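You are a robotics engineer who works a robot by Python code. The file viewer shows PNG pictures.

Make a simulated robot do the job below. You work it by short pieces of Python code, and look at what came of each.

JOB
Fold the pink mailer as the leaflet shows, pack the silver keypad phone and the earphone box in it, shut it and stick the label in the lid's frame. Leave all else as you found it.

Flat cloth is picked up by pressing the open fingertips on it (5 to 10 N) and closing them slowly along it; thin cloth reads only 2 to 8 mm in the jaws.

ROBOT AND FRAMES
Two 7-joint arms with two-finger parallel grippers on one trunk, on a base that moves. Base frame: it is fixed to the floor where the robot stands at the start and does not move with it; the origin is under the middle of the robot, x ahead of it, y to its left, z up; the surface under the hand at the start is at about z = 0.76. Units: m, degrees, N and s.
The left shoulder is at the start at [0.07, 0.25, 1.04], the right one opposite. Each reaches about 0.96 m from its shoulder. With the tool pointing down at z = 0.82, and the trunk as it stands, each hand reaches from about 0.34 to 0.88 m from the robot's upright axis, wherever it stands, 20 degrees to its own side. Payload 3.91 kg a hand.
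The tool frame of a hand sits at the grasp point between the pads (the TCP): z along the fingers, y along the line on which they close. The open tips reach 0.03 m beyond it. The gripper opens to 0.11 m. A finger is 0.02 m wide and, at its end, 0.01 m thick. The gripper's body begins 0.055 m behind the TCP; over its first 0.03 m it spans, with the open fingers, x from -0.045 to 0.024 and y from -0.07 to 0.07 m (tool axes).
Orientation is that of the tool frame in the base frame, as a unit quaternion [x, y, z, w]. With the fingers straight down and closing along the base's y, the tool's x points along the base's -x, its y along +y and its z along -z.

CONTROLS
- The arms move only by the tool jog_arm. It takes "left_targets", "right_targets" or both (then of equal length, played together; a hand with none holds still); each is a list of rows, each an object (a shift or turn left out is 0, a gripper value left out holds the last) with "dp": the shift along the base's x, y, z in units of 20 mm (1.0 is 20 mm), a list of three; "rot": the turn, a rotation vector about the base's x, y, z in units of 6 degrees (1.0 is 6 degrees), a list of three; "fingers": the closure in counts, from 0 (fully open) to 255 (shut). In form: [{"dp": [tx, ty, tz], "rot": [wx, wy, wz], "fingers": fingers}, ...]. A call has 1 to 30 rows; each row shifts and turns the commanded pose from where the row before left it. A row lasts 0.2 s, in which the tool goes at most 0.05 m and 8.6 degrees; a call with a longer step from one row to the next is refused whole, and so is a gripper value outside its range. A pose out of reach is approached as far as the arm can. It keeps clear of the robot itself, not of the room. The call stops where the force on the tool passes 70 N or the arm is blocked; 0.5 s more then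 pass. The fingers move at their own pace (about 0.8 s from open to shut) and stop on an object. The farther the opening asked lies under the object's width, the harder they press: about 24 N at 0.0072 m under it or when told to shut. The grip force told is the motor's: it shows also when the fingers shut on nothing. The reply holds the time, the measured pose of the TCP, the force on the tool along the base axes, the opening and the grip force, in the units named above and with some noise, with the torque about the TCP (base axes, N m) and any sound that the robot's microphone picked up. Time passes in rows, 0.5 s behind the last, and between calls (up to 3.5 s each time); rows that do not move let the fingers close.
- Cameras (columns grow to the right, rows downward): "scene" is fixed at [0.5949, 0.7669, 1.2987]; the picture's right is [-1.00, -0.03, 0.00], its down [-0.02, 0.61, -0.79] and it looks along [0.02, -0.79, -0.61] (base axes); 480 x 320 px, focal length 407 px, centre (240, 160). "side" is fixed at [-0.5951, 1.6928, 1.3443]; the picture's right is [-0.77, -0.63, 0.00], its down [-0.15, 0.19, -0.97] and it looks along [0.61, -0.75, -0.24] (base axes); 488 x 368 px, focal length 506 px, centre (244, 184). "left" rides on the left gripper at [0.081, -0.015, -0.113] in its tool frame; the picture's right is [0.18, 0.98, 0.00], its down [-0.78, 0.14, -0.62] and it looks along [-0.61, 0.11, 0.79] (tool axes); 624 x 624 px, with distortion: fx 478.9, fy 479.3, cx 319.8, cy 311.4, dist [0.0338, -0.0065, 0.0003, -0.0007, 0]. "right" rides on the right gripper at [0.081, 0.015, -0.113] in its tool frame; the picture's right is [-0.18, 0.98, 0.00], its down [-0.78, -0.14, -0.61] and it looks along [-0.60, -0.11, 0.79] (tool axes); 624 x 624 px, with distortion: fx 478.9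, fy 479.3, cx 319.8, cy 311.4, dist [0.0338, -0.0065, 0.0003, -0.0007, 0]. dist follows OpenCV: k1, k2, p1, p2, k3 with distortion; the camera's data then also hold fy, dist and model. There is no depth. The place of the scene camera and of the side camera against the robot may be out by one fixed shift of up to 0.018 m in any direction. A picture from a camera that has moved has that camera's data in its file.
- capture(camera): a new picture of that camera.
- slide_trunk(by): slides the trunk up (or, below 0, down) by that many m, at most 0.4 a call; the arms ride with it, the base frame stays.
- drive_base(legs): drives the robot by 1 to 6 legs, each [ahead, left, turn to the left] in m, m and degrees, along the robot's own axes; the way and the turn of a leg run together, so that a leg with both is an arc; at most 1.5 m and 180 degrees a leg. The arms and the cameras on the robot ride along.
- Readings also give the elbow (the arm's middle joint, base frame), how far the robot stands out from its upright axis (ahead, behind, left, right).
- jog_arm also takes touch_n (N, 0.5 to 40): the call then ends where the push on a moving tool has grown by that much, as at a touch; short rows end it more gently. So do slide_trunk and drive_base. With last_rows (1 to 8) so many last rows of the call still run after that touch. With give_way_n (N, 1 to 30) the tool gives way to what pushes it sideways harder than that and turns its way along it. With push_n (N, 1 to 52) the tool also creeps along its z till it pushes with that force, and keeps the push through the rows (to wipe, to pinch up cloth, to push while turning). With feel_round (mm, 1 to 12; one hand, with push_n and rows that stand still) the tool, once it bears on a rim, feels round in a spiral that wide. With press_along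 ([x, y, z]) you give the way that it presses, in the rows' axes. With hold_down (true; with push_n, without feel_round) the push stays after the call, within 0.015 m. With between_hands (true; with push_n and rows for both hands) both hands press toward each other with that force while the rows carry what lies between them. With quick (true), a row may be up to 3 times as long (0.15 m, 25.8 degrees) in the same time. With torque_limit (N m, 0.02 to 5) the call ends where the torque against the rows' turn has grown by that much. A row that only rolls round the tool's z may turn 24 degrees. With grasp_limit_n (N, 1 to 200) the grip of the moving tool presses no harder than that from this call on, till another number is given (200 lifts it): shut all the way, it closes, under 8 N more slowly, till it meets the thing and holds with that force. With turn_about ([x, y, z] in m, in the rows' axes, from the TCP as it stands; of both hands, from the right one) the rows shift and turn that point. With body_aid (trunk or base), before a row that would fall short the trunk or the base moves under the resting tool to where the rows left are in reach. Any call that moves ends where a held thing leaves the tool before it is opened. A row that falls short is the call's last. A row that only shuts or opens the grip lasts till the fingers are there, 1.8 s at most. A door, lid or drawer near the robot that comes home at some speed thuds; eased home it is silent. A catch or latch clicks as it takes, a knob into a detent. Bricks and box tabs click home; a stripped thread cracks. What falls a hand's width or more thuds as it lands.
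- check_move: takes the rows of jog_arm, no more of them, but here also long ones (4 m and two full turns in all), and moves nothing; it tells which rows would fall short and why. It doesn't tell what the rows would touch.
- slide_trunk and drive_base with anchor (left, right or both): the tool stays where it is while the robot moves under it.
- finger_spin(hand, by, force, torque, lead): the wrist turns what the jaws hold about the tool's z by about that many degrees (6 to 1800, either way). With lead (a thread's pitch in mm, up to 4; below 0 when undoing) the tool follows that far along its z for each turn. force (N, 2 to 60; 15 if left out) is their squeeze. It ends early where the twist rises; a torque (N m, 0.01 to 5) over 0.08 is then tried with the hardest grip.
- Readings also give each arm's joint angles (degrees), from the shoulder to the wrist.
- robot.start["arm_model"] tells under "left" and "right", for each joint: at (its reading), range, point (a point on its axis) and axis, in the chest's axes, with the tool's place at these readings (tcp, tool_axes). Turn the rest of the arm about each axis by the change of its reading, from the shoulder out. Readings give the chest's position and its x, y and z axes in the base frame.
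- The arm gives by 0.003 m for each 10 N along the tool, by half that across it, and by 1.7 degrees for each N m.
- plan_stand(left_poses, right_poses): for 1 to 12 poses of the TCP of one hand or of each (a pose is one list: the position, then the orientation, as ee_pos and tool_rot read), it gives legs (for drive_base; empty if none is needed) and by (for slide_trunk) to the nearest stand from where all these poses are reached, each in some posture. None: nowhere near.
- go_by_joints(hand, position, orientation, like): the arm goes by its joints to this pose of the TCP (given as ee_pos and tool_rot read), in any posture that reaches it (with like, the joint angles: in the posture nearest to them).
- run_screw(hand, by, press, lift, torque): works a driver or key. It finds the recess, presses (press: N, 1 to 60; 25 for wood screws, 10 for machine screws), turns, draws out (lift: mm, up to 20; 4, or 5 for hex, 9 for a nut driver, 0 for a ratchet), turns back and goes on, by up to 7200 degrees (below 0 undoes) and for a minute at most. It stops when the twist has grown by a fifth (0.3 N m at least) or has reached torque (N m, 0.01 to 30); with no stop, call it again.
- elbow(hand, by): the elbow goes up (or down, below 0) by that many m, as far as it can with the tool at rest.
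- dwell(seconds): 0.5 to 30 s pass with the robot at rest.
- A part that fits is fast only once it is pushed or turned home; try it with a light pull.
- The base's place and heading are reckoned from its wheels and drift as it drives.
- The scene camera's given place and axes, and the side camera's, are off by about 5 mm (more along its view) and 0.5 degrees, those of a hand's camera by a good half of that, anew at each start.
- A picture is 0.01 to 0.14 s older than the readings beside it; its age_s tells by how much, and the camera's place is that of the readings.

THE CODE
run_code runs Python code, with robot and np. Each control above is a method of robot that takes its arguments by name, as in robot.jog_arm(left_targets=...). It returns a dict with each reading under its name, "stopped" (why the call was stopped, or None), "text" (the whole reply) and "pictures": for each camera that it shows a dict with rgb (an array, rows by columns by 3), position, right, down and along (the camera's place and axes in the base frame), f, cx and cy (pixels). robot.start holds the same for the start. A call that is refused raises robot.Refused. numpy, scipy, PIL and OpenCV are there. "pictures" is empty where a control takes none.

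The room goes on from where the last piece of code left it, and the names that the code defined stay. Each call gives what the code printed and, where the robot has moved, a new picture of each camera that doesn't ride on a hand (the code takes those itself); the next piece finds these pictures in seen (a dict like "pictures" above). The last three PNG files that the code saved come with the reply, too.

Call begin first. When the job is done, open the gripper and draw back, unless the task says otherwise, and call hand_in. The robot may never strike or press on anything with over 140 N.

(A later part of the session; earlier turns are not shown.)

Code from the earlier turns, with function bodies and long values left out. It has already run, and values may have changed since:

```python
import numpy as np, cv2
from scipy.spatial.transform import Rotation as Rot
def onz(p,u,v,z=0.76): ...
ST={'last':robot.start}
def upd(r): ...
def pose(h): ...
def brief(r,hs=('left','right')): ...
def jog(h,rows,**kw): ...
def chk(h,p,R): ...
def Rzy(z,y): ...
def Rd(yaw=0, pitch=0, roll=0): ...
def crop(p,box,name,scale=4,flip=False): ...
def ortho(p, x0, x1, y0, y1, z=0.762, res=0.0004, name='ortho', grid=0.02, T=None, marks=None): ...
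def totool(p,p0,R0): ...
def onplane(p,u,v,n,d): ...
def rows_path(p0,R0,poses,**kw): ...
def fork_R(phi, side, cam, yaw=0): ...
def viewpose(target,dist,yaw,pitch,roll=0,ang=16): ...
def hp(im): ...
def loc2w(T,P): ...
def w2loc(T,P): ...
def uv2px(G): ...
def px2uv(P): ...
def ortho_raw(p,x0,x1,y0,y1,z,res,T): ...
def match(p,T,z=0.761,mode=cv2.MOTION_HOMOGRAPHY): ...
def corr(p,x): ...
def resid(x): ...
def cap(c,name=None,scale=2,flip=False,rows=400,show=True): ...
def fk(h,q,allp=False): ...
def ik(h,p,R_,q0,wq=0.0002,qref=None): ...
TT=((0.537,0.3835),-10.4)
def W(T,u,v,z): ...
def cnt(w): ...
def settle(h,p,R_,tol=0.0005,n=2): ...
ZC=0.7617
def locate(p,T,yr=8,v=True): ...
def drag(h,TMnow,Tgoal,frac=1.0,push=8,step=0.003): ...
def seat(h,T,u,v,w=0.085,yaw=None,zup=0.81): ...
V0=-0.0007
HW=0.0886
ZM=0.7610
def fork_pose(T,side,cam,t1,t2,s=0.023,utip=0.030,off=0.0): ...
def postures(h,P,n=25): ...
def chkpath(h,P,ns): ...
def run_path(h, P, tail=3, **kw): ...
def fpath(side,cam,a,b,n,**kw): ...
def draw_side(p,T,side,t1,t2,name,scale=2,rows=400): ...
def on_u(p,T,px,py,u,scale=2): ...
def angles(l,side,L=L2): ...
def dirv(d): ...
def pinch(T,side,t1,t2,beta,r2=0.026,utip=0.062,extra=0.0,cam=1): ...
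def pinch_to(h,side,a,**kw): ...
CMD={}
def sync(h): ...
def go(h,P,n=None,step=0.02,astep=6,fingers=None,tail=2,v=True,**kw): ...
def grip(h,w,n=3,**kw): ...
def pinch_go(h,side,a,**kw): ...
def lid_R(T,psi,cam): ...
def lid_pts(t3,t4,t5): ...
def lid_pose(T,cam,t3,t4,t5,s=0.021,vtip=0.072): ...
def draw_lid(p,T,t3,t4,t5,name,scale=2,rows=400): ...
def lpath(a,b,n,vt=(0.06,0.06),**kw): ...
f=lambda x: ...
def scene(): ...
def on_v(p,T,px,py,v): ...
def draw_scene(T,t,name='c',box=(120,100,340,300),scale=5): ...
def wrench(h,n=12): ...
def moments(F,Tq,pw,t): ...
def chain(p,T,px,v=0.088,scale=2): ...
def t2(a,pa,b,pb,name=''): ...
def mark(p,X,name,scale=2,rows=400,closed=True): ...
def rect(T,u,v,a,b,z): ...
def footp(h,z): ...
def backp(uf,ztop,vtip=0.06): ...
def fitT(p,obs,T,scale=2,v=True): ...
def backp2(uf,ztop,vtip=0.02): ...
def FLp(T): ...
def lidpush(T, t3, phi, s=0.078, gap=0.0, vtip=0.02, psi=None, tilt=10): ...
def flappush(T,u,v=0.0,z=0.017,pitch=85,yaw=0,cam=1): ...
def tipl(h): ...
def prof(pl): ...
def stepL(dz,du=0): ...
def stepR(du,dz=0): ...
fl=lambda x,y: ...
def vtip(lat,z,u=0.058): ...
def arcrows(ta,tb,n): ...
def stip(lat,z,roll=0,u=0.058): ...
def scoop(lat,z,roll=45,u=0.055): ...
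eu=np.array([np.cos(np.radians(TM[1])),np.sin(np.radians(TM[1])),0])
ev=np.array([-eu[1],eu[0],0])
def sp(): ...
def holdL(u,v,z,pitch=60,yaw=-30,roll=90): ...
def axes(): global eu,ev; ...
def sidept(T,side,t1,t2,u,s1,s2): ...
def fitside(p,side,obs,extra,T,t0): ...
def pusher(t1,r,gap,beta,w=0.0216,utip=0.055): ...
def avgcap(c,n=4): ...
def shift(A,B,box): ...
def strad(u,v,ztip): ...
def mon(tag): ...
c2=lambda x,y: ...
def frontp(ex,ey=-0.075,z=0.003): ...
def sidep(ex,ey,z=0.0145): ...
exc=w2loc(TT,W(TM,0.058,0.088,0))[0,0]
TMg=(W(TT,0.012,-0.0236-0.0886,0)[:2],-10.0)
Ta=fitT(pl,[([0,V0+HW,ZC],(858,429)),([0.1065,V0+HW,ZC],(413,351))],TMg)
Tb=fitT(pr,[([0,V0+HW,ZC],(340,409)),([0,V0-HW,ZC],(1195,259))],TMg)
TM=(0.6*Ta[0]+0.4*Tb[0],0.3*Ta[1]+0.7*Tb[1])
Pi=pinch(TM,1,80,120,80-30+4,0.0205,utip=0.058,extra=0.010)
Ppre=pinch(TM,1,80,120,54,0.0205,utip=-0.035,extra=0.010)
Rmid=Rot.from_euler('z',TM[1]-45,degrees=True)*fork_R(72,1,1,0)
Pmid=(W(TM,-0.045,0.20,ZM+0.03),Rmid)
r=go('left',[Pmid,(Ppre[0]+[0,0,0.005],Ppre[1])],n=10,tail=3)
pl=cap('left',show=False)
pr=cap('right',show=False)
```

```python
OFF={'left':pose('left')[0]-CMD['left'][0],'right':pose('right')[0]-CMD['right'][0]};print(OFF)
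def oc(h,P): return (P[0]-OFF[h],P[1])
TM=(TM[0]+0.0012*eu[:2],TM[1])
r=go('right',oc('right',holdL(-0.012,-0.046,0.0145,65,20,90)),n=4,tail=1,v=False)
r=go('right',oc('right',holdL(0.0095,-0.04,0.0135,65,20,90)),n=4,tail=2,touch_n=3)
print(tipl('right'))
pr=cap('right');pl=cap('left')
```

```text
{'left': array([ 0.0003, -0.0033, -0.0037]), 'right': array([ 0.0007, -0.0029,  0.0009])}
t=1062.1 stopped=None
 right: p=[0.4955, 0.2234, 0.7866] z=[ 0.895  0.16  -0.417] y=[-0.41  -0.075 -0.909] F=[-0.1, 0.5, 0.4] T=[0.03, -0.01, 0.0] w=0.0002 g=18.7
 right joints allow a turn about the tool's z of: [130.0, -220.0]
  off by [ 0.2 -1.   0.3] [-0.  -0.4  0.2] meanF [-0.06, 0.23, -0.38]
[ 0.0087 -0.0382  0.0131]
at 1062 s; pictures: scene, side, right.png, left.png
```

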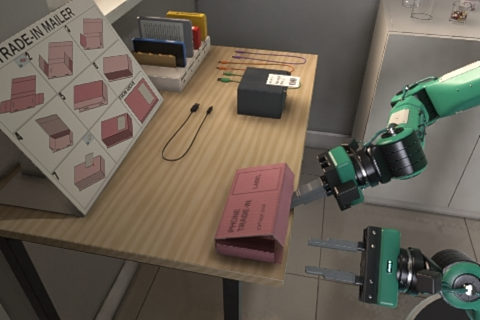

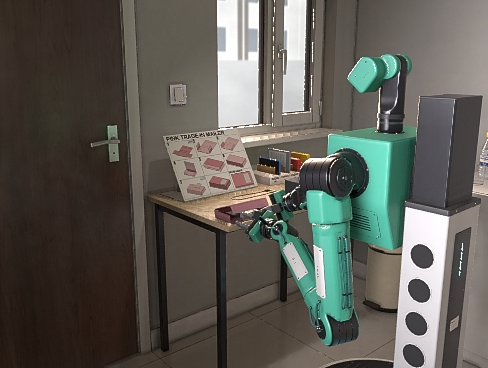

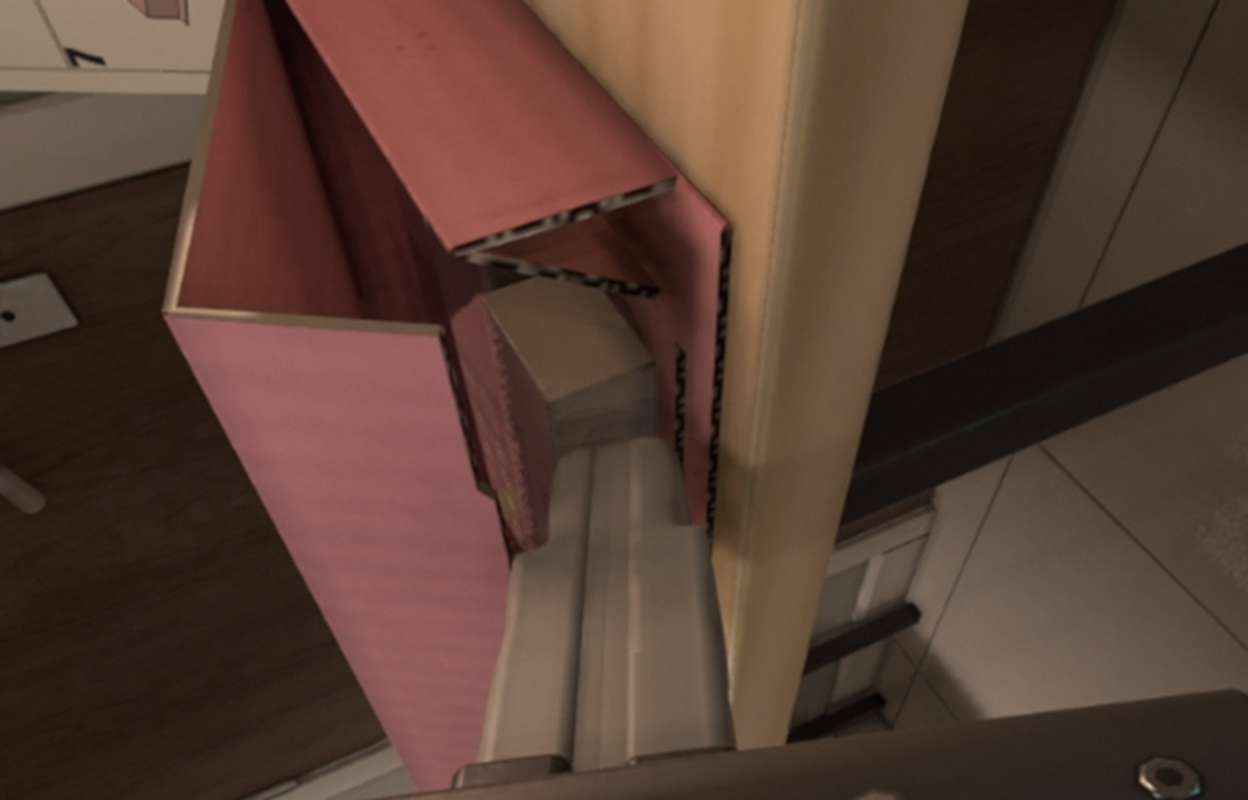

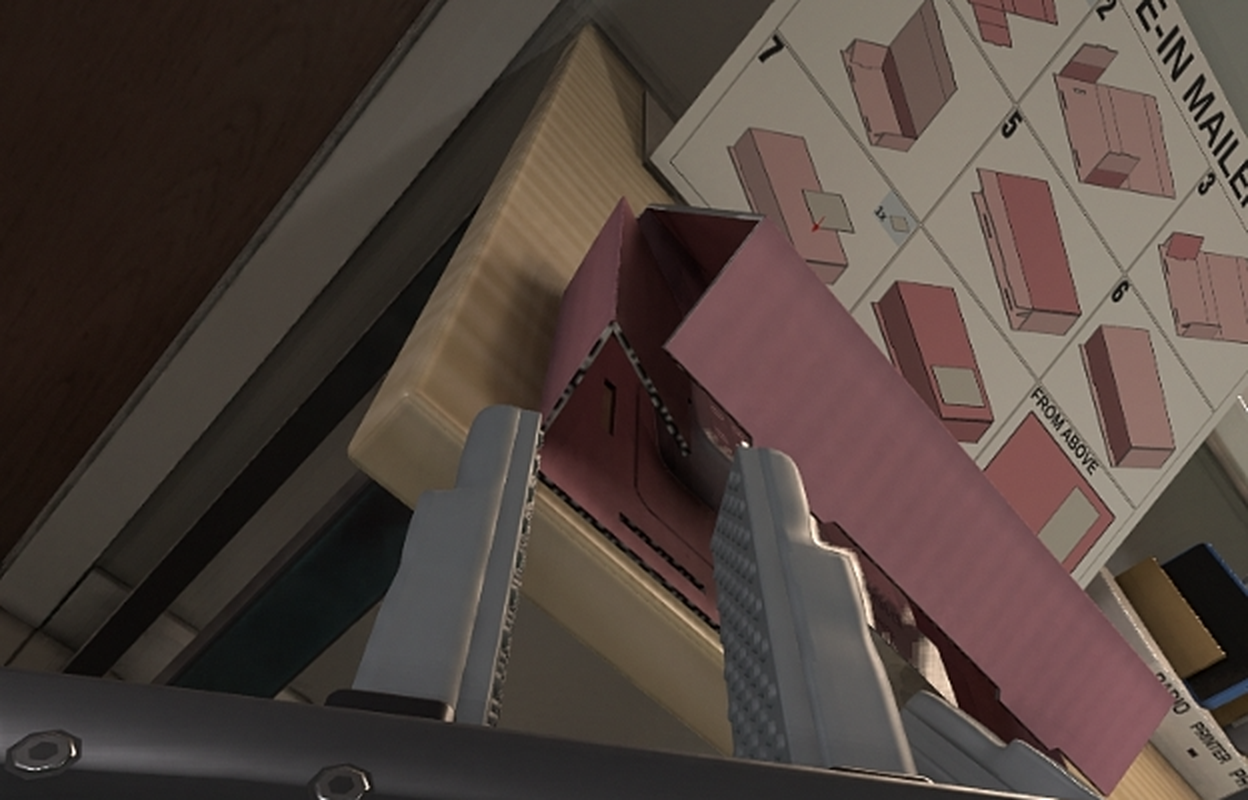

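```python
r=go('right',oc('right',holdL(0.0175,-0.041,0.026,65,20,90)),n=4,tail=1,v=False)
r=jog('right',[{'fingers':cnt(0.028)},{},{}])
r=jog('right',[{}]*10,push_n=5.5,press_along=[0,0,-1],hold_down=True);brief(r,['right']);CMD['right']=pose('right');print(tipl('right'))
pr=cap('right');pl=cap('left',show=False);draw_side(pl,TM,1,80,120,'left')
```

```text
t=1066.3 stopped=None
 right: p=[0.5028, 0.2211, 0.7956] z=[ 0.895  0.163 -0.416] y=[-0.409 -0.074 -0.909] F=[-0.8, 0.3, 4.9] T=[0.08, -0.07, 0.04] w=0.0272 g=0.1
 right joints allow a turn about the tool's z of: [130.0, -220.0]
[ 0.0163 -0.0391  0.0221]
at 1066 s; pictures: scene, side, right.png, left.png
```

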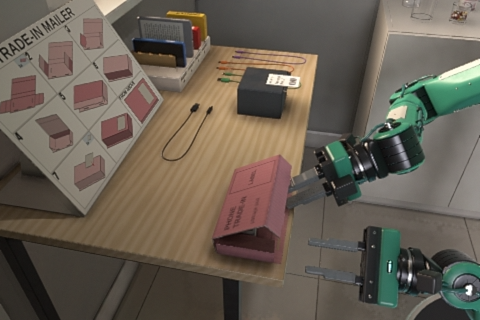

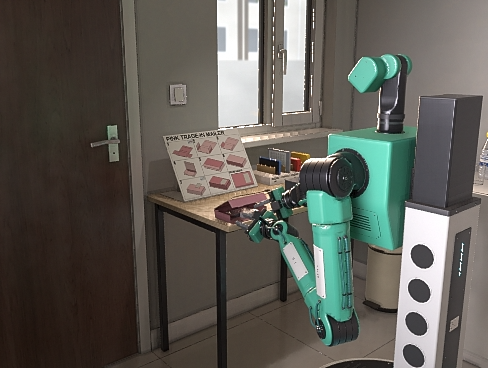

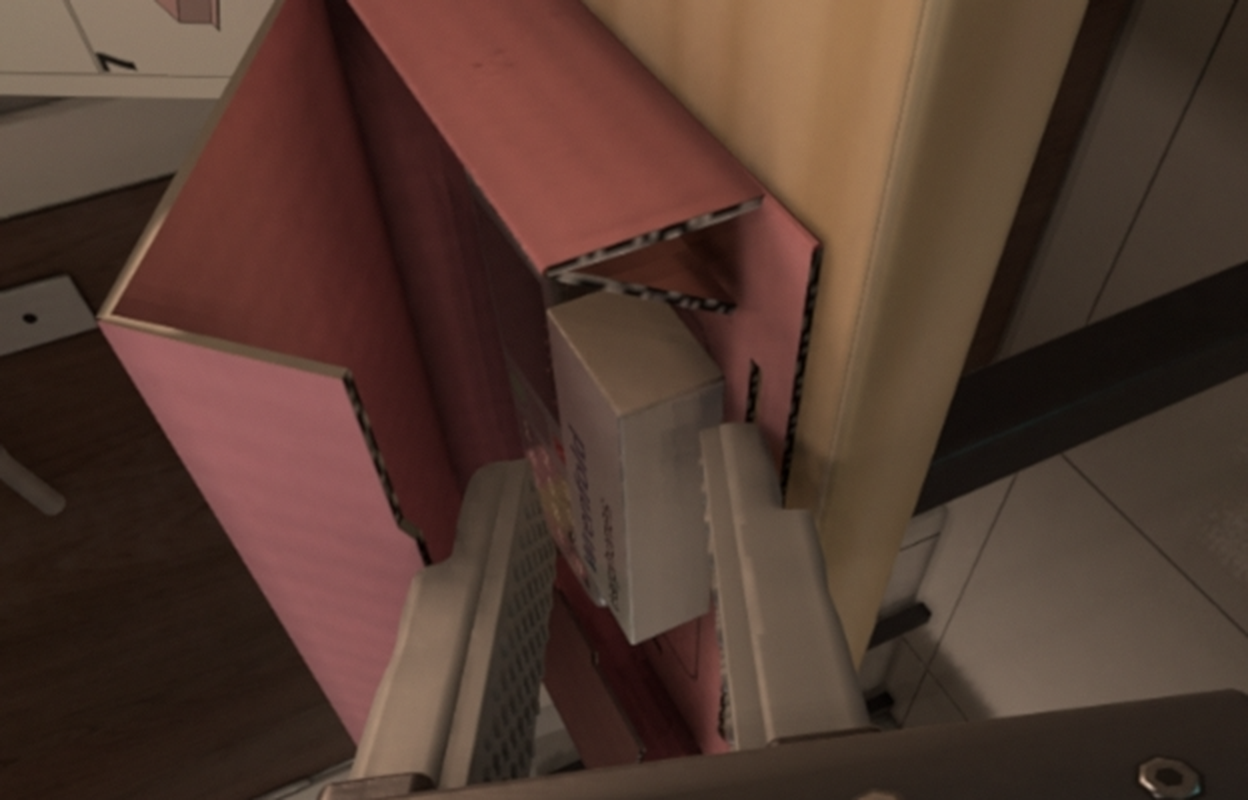

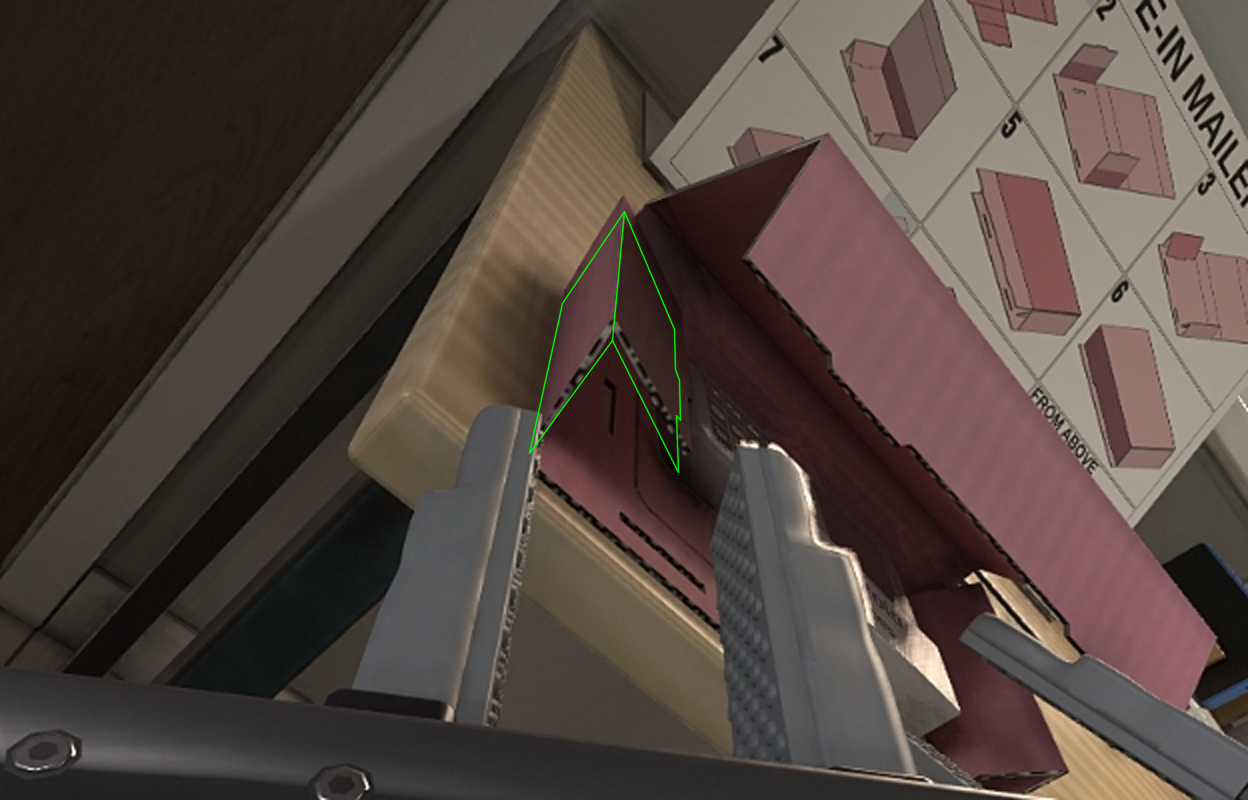

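```python
Pi=pinch(TM,1,80,120,54,0.0205,utip=0.006,extra=0.010)
r=go('left',(Pi[0]-OFF['left']+[0,0,0.001],Pi[1]),n=4,tail=3,touch_n=3)
print((pose('left')[0]-Pi[0])*1000)
pl=cap('left',show=False);draw_side(pl,TM,1,80,120,'left')
crop(scene(),(180,160,340,300),'c',scale=5)
```

```text
t=1068.8 stopped=None
 left: p=[0.5101, 0.3598, 0.7913] z=[ 0.985 -0.17  -0.009] y=[-0.133 -0.801  0.583] F=[-0.1, 0.1, -0.6] T=[0.06, 0.0, 0.0] w=0.0308 g=0.0
 left joints allow a turn about the tool's z of: [170.0, -30.0]
  off by [-1.7 -2.  -2.2] [0.4 0.5 0.2] meanF [-0.09, 0.16, 0.09]
[-2.0318  1.3183  2.5547]
at 1069 s; pictures: scene, side, left.png, c.png
```

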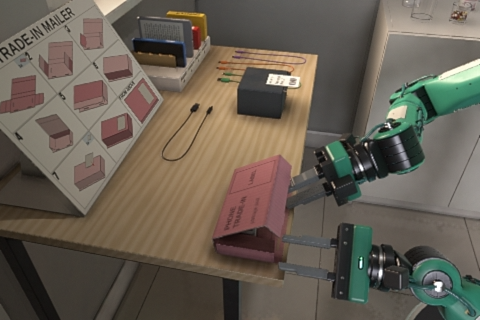

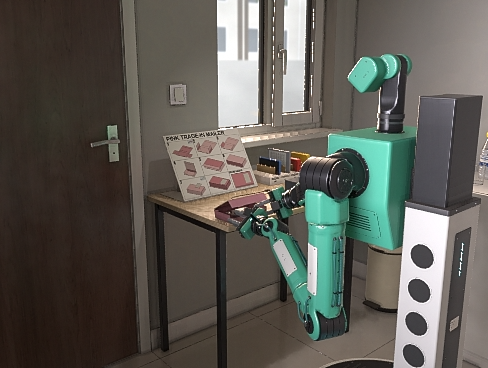

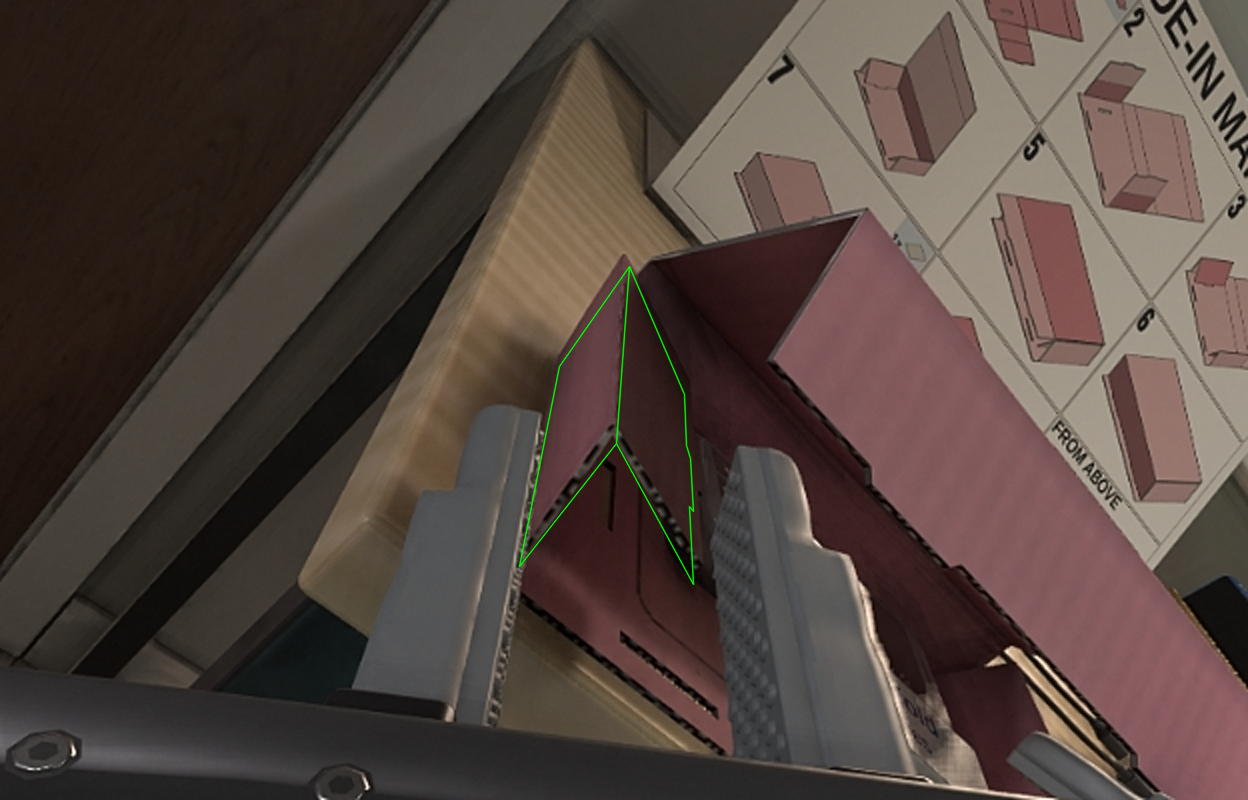

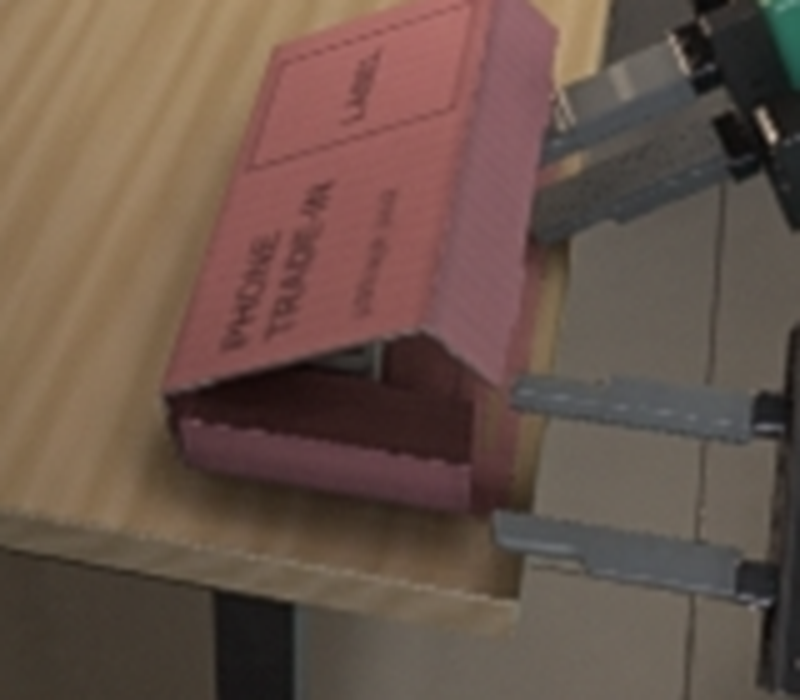

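```python
OFF['left']=np.array([-0.003,-0.002,-0.003])
def pg(a,n=3,tail=4,extra=0.0005,utip=0.058,d=(0,0,0),**kw):
    p,R_,w,r1,low=pinch(TM,1,*a,0.0205,utip=utip,extra=extra)
    r=go('left',(p-OFF['left']+d[0]*eu+d[1]*ev+[0,0,d[2]],R_),n=n,fingers=cnt(w),tail=tail,v=False,**kw)
    print(a,'w',round(w,4),r['left_width'],'g',r['left_gripper_force'],'err',np.round(w2loc(((0,0),TM[1]),pose('left')[0]-p)[0]*1000,1),'FL',r['left_mean force'],'FR',r['right_mean force'],'click' in r['text'],r['t']);return r
r=pg((80,120,54),n=6,extra=0.010,touch_n=4,tail=2)
if not r['stopped']:
    r=pg((82,124,56),n=2,tail=2)
    r=pg((85,134,63))
pl=cap('left',show=False);draw_side(pl,TM,1,85,134,'left');pr=cap('right')
```

```text
(80, 120, 54) w 0.0311 0.0308 g 0.0 err [3.  0.8 2.2] FL [-0.03, -0.07, 0.01] FR [-1.35, 0.2, 4.83] False 1071.5
(82, 124, 56) w 0.0208 0.0209 g 0.3 err [ 5.8  1.  -0.3] FL [0.05, -0.52, 0.52] FR [-1.3, 0.52, 4.98] False 1072.4
t=1073.9 stopped=None
 left: p=[0.5687, 0.3471, 0.7859] z=[ 0.986 -0.167 -0.003] y=[-0.148 -0.878  0.454] F=[-0.2, 0.0, -0.1] T=[0.02, 0.01, 0.0] w=0.0175 g=0.1
 left joints allow a turn about the tool's z of: [160.0, -40.0] | heard: click
  off by [ 2.7 -2.6 -3.3] [0.  0.2 0.4] meanF [0.28, -0.04, -0.02]
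(85, 134, 63) w 0.0179 0.0175 g 0.1 err [ 5.7  0.4 -0.3] FL [0.28, -0.04, -0.02] FR [0.28, -1.42, 5.81] True 1073.9
at 1074 s; pictures: scene, side, left.png, right.png
```

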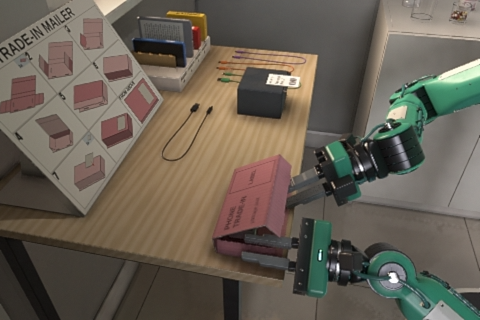

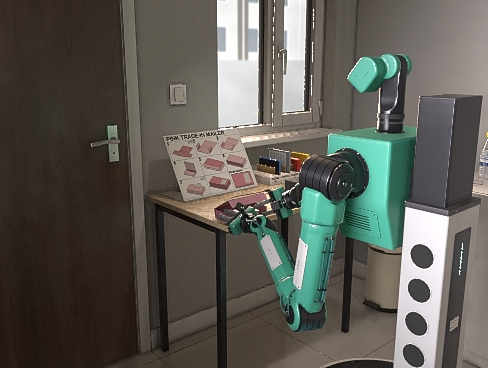

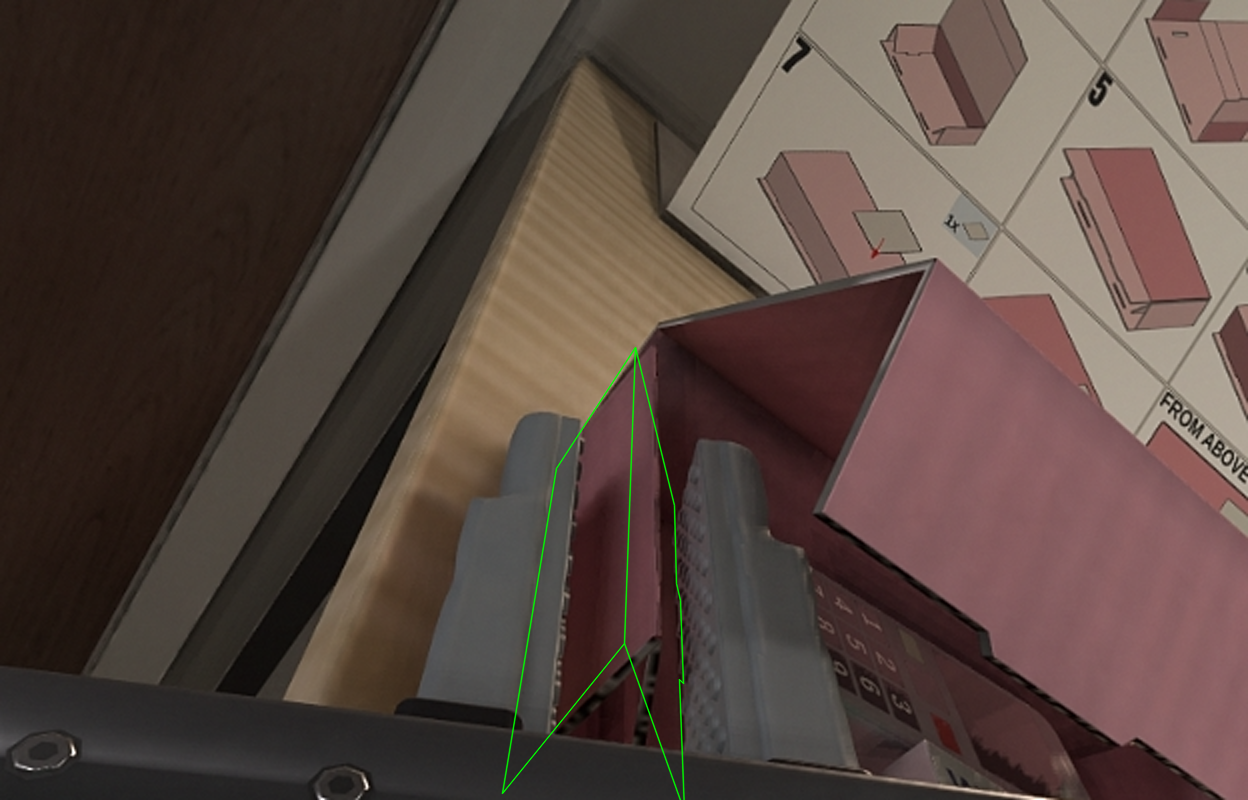

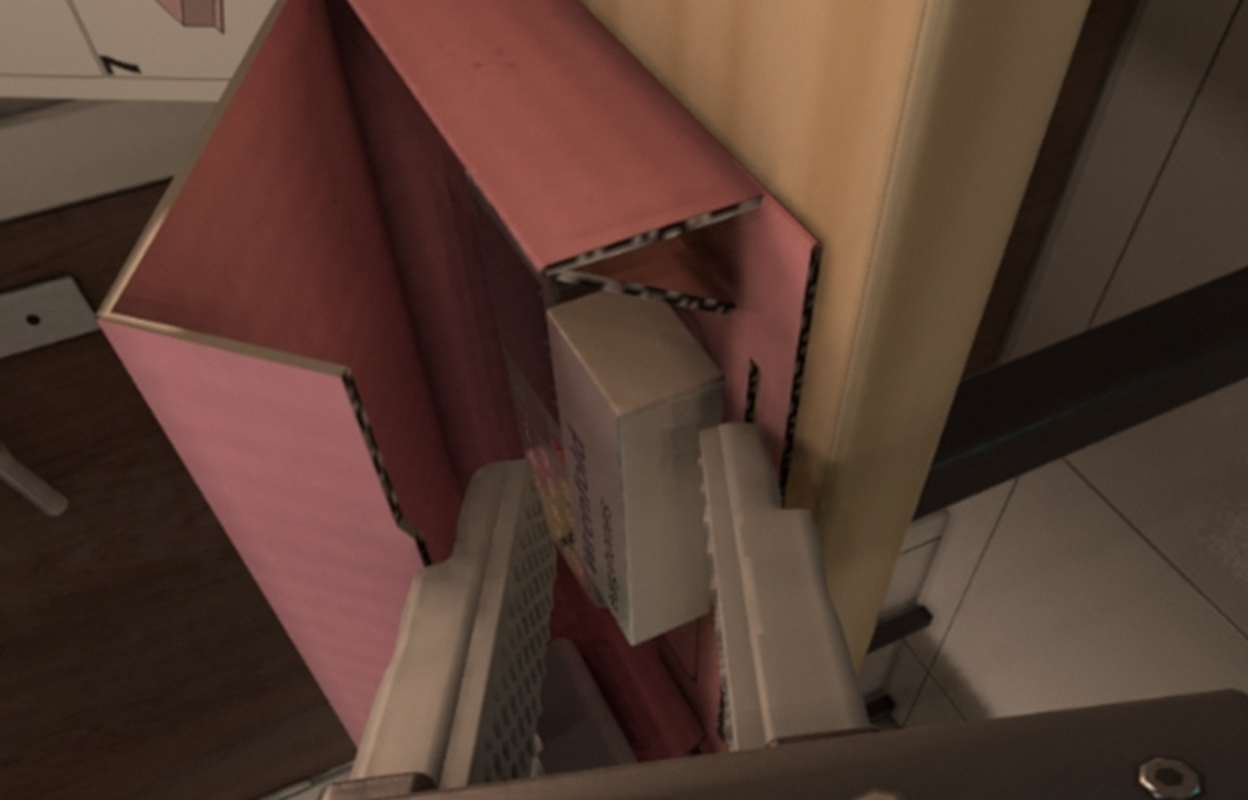

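```python
OFF['left']=np.array([0.0,-0.002,-0.003])
r=pg((89.5,141,69.5),n=2,tail=2)
r=pg((90,148,73.5),n=2,tail=4)
pl=cap('left',show=False);draw_side(pl,TM,1,90,148,'left')
```

```text
(89.5, 141, 69.5) w 0.0157 0.0158 g 0.0 err [ 2.5 -0.5  2.2] FL [-0.03, -0.38, 0.18] FR [0.12, -1.3, 5.54] False 1074.8
(90, 148, 73.5) w 0.0134 0.0136 g 0.1 err [0.7 0.2 1.6] FL [-0.19, 0.09, -0.09] FR [0.21, -0.94, 5.95] False 1076.1
at 1076 s; pictures: scene, side, left.png
```

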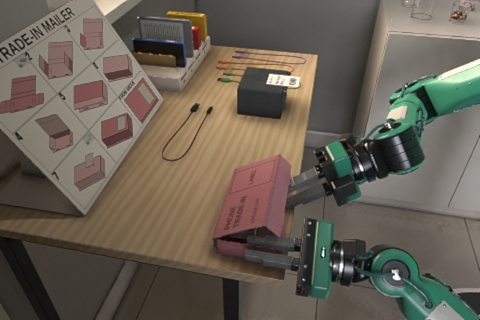

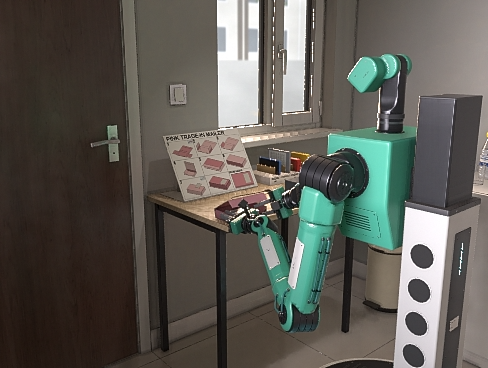

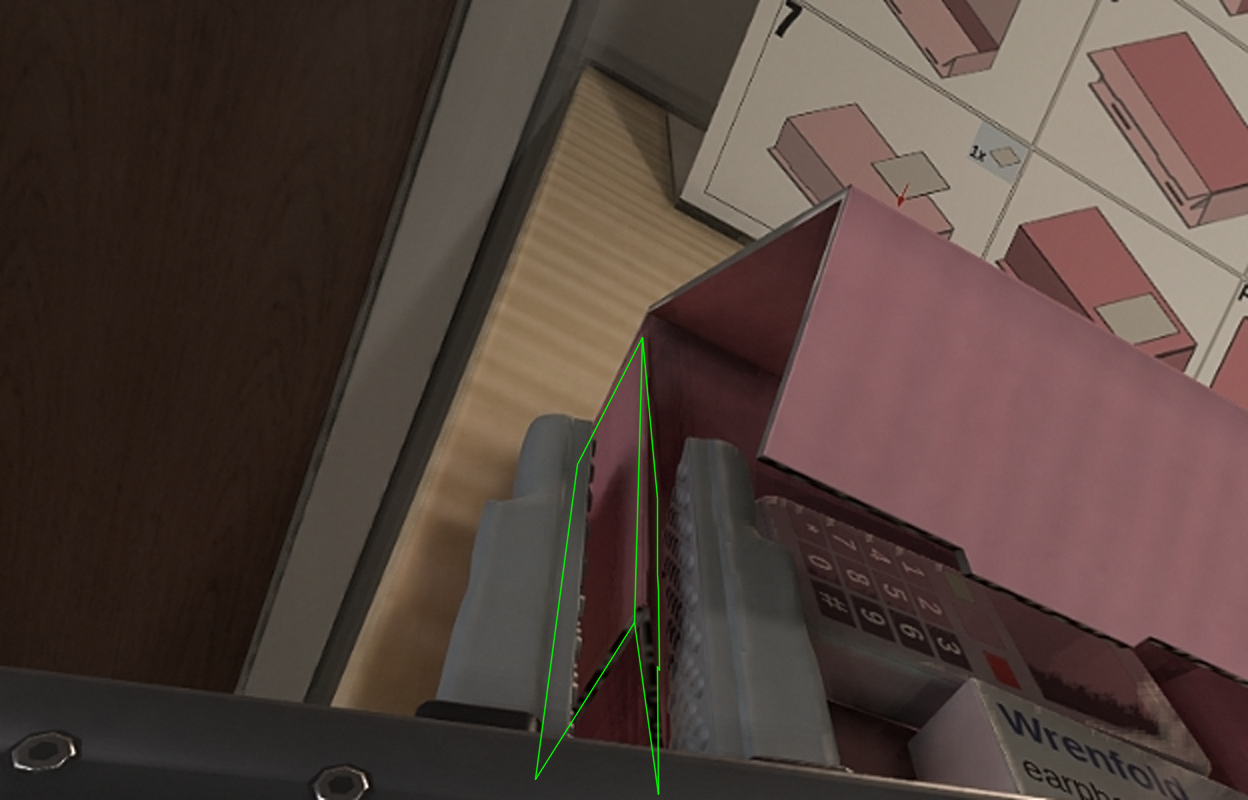

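```python
r=jog('left',[{'fingers':cnt(0.023)},{}])
r=go('left',(CMD['left'][0]-0.09*eu,None),n=6,tail=2)
pl=cap('left',show=False);draw_side(pl,TM,1,90,148,'left');pr=cap('right')
```

```text
t=1078.6 stopped=None
 left: p=[0.4762, 0.361, 0.7863] z=[ 0.986 -0.166 -0.003] y=[-0.158 -0.947  0.281] F=[-0.4, 1.0, -0.7] T=[-0.03, 0.0, 0.01] w=0.0228 g=0.1
 left joints allow a turn about the tool's z of: [150.0, -50.0]
  off by [ 2.  -3.2 -1.1] [0.2 0.2 0.5] meanF [-0.18, 0.16, -0.31]
at 1079 s; pictures: scene, side, left.png, right.png
```

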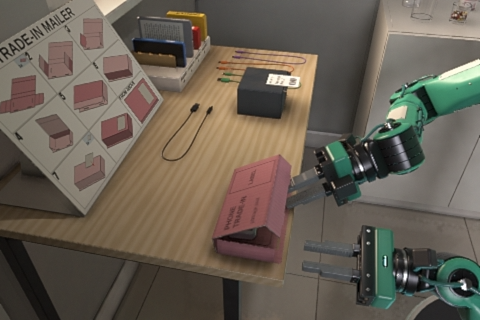

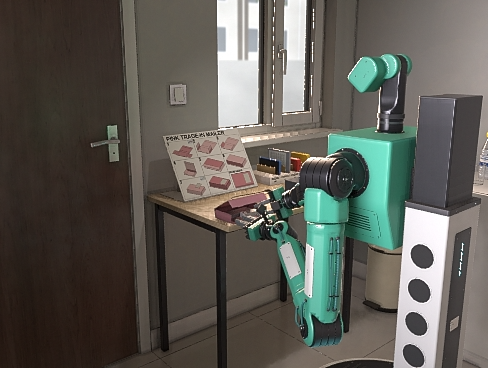

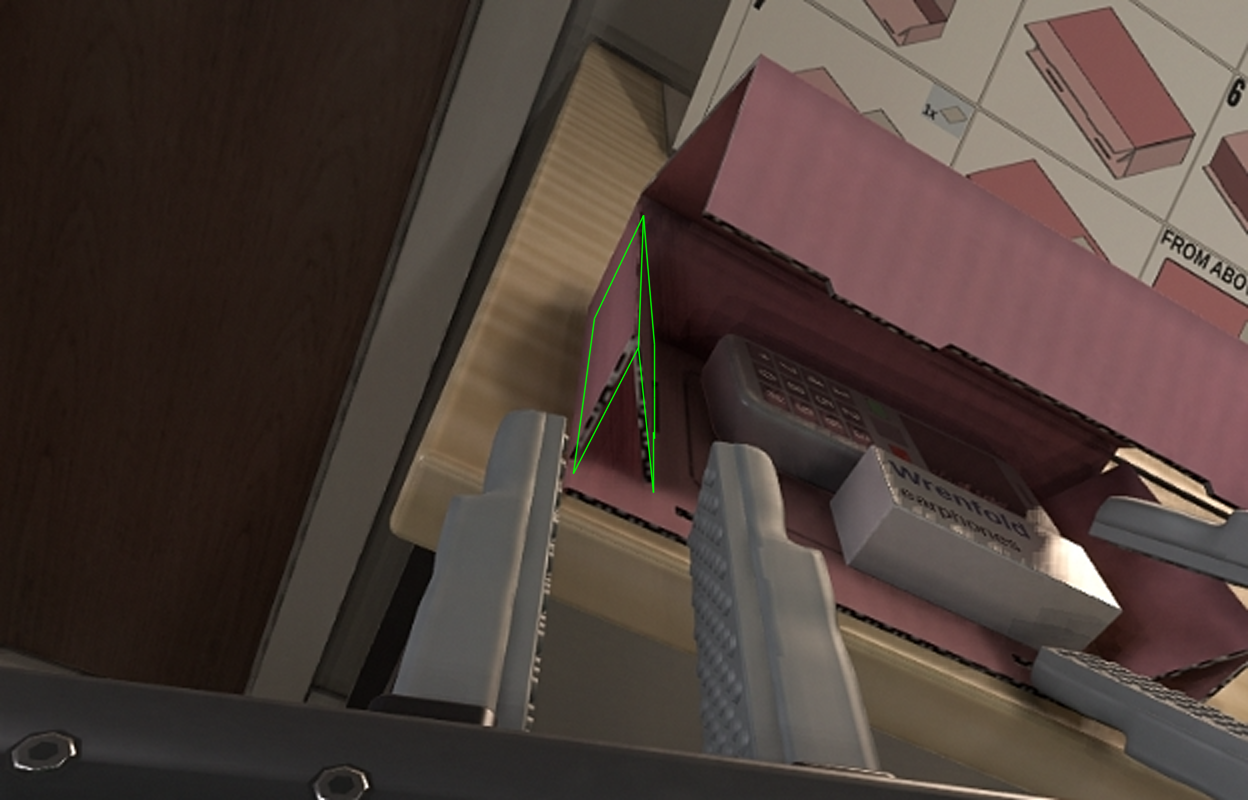

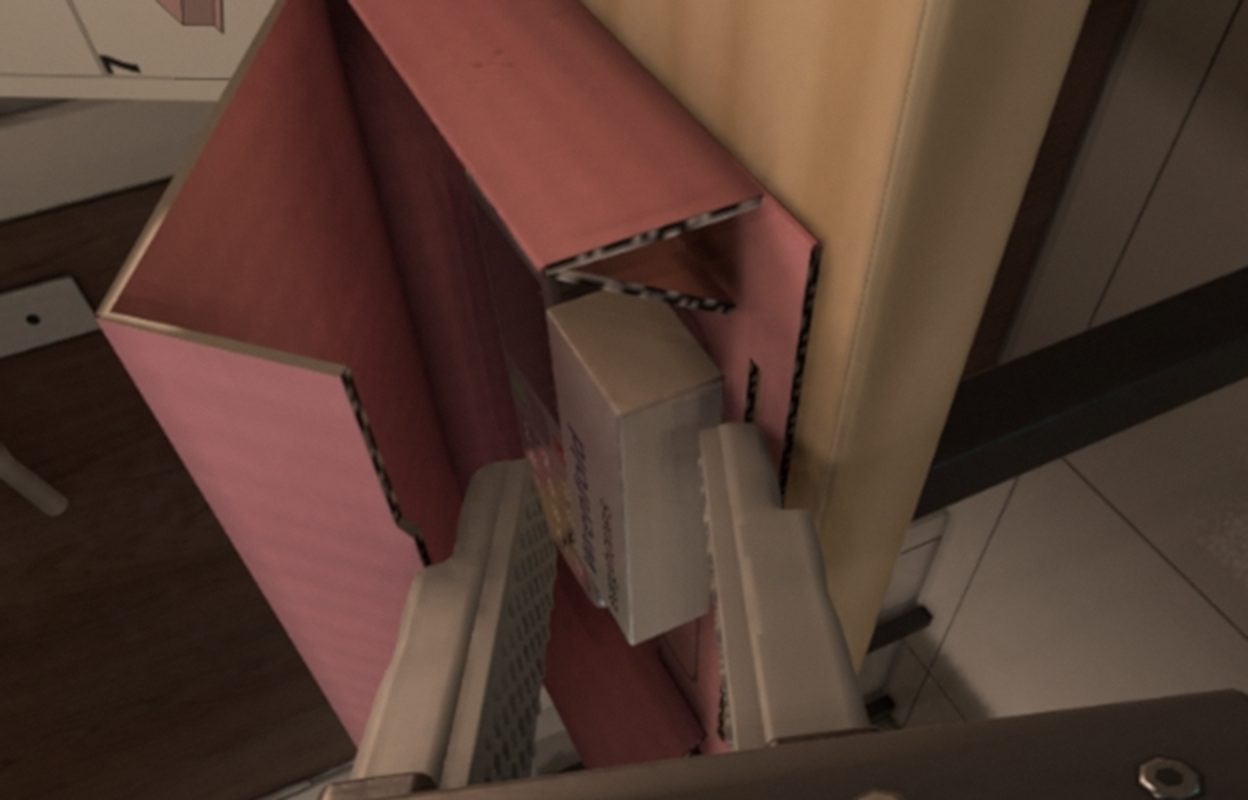

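```python
sync('right')
r=go('right',(CMD['right'][0]+[0,0,0.004],None),n=4,tail=1,v=False)
r=go('right',(CMD['right'][0]-0.004*eu,None),n=1,tail=0,v=False)
for w in (0.02,0.012,0.004): r=jog('right',[{'fingers':cnt(w)},{}])
r=go('right',oc('right',holdL(0.008,-0.042,0.016,65,20,90)),n=4,tail=1,v=False)
r=go('right',oc('right',holdL(-0.025,-0.052,0.018,65,20,90)),n=4,tail=2)
pl=cap('left',show=False);draw_side(pl,TM,1,90,148,'left');pr=cap('right')
A0=avgcap('left');B0=avgcap('right');t0=ST['last']['t']
```

```text
t=1085.6 stopped=None
 right: p=[0.4598, 0.2192, 0.7878] z=[ 0.89   0.153 -0.429] y=[-0.424 -0.07  -0.903] F=[-0.6, -0.5, 0.0] T=[0.0, -0.03, 0.02] w=0.0039 g=0.1
 right joints allow a turn about the tool's z of: [140.0, -220.0]
  off by [ 0.5  0.6 -3. ] [ 0.1  0.4 -0.3] meanF [-0.5, -0.02, 0.37]
at 1086 s; pictures: scene, side, left.png, right.png
```

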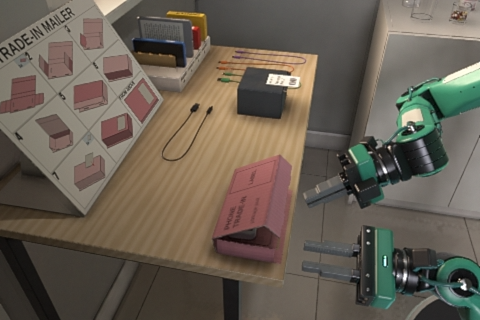

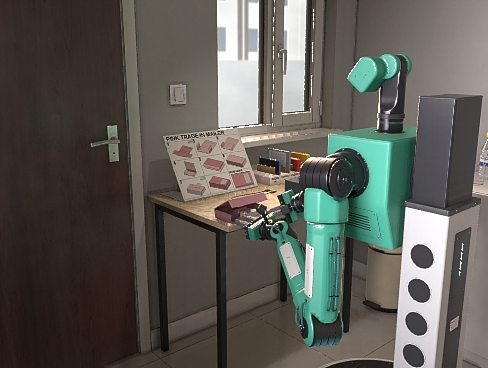

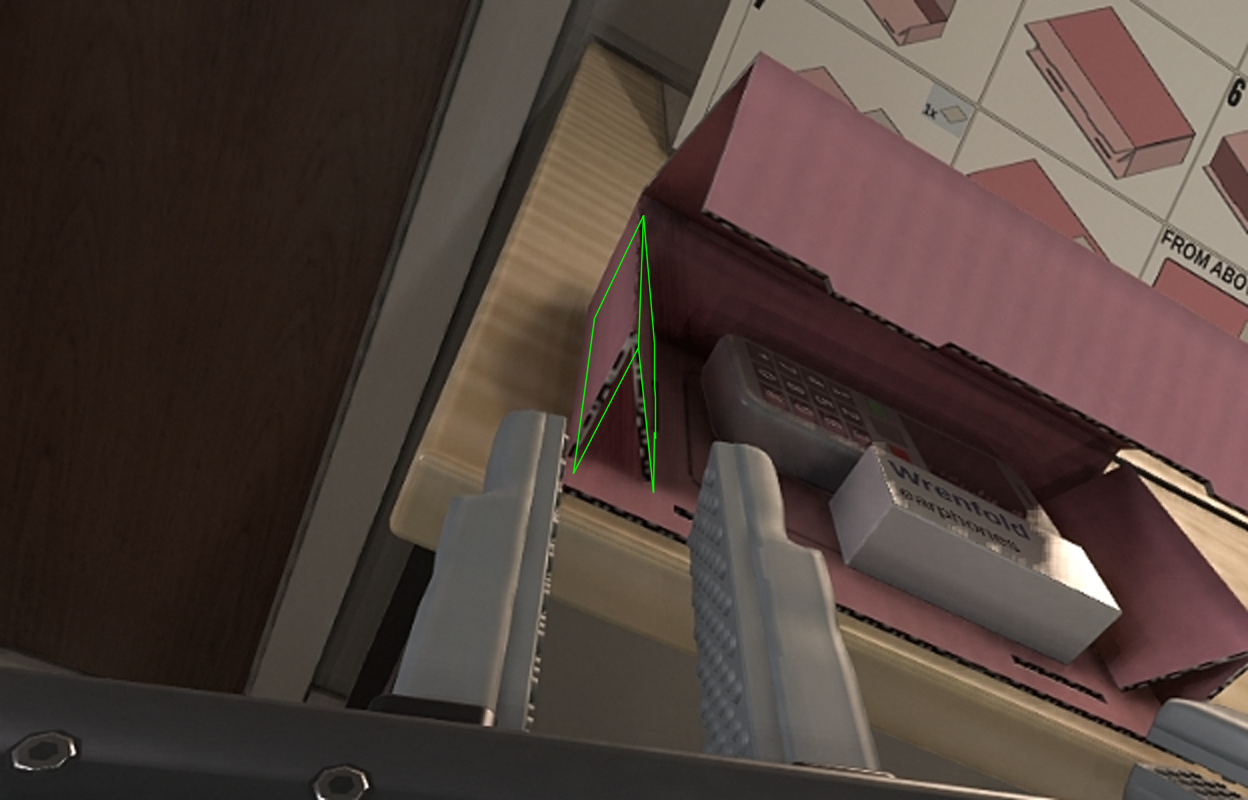

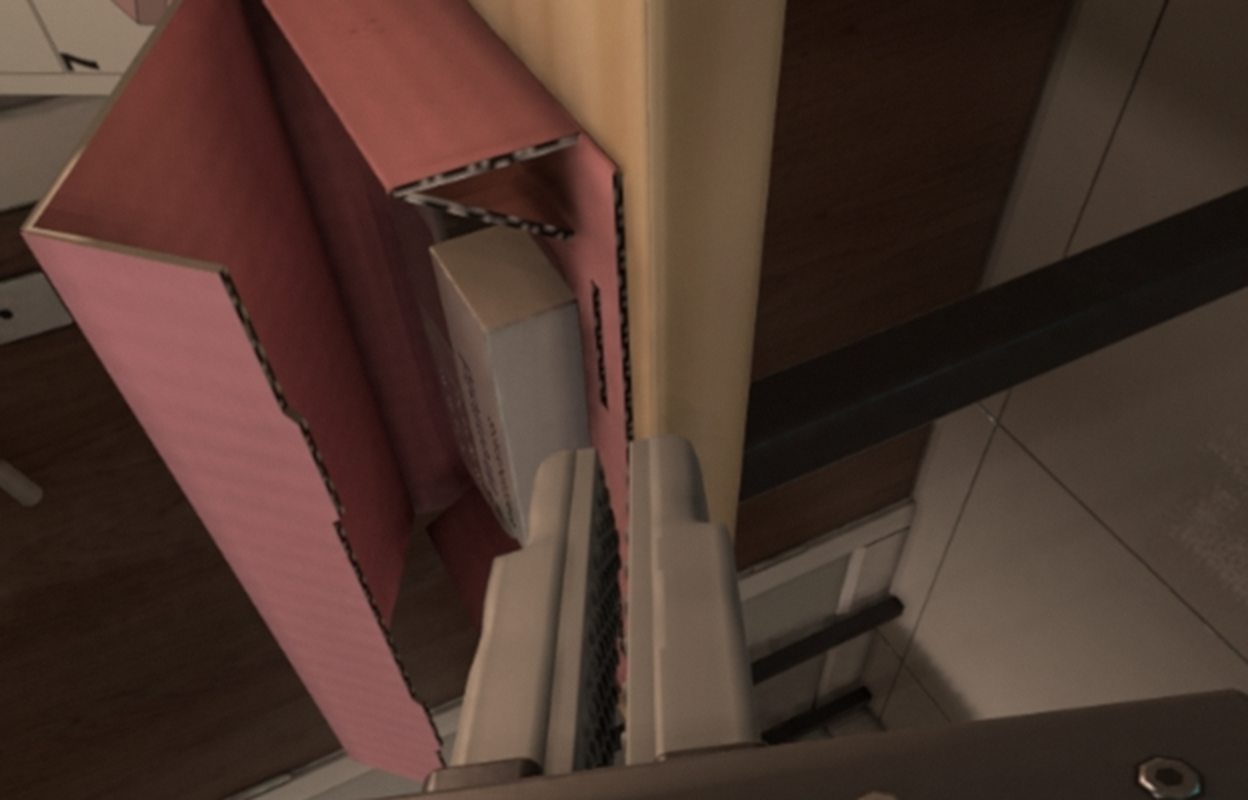

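```python
for i in range(2):
    r=upd(robot.dwell(seconds=20))
    A=avgcap('left');B=avgcap('right')
    print(r['t'],'heard' in r['text'],'Lwall',shift(A0,A,(300,160,330,195)),'phone',shift(A0,A,(360,165,440,220)),'table',shift(A0,A,(190,215,225,270)),'lid',shift(A0,A,(345,20,400,115)),'| Rwall',shift(B0,B,(185,82,225,108)),'lip',shift(B0,B,(285,70,320,160)),'lid',shift(B0,B,(5,100,125,150)))
pl=cap('left',show=False);draw_side(pl,TM,1,90,148,'left');pr=cap('right')
Q=chain(pr,TM,[(27,232),(222,268)],v=-0.0893)
```

```text
1105.6 False Lwall [-0.1   0.12] phone [-0.12  0.06] table [-0.1  -0.01] lid [-0.14  0.11] | Rwall [ 0.65 -1.12] lip [ 0.52 -0.97] lid [ 0.58 -1.14]
1125.6 False Lwall [-0.14  0.12] phone [-0.15  0.04] table [-0.1  0. ] lid [-0.13  0.11] | Rwall [ 0.59 -1.15] lip [ 0.46 -1.03] lid [ 0.56 -1.13]
[[0.0268, 0.0823], [0.0046, 0.0592]] abs [-133.8] len [0.032]
at 1126 s; pictures: scene, side, left.png, right.png
```

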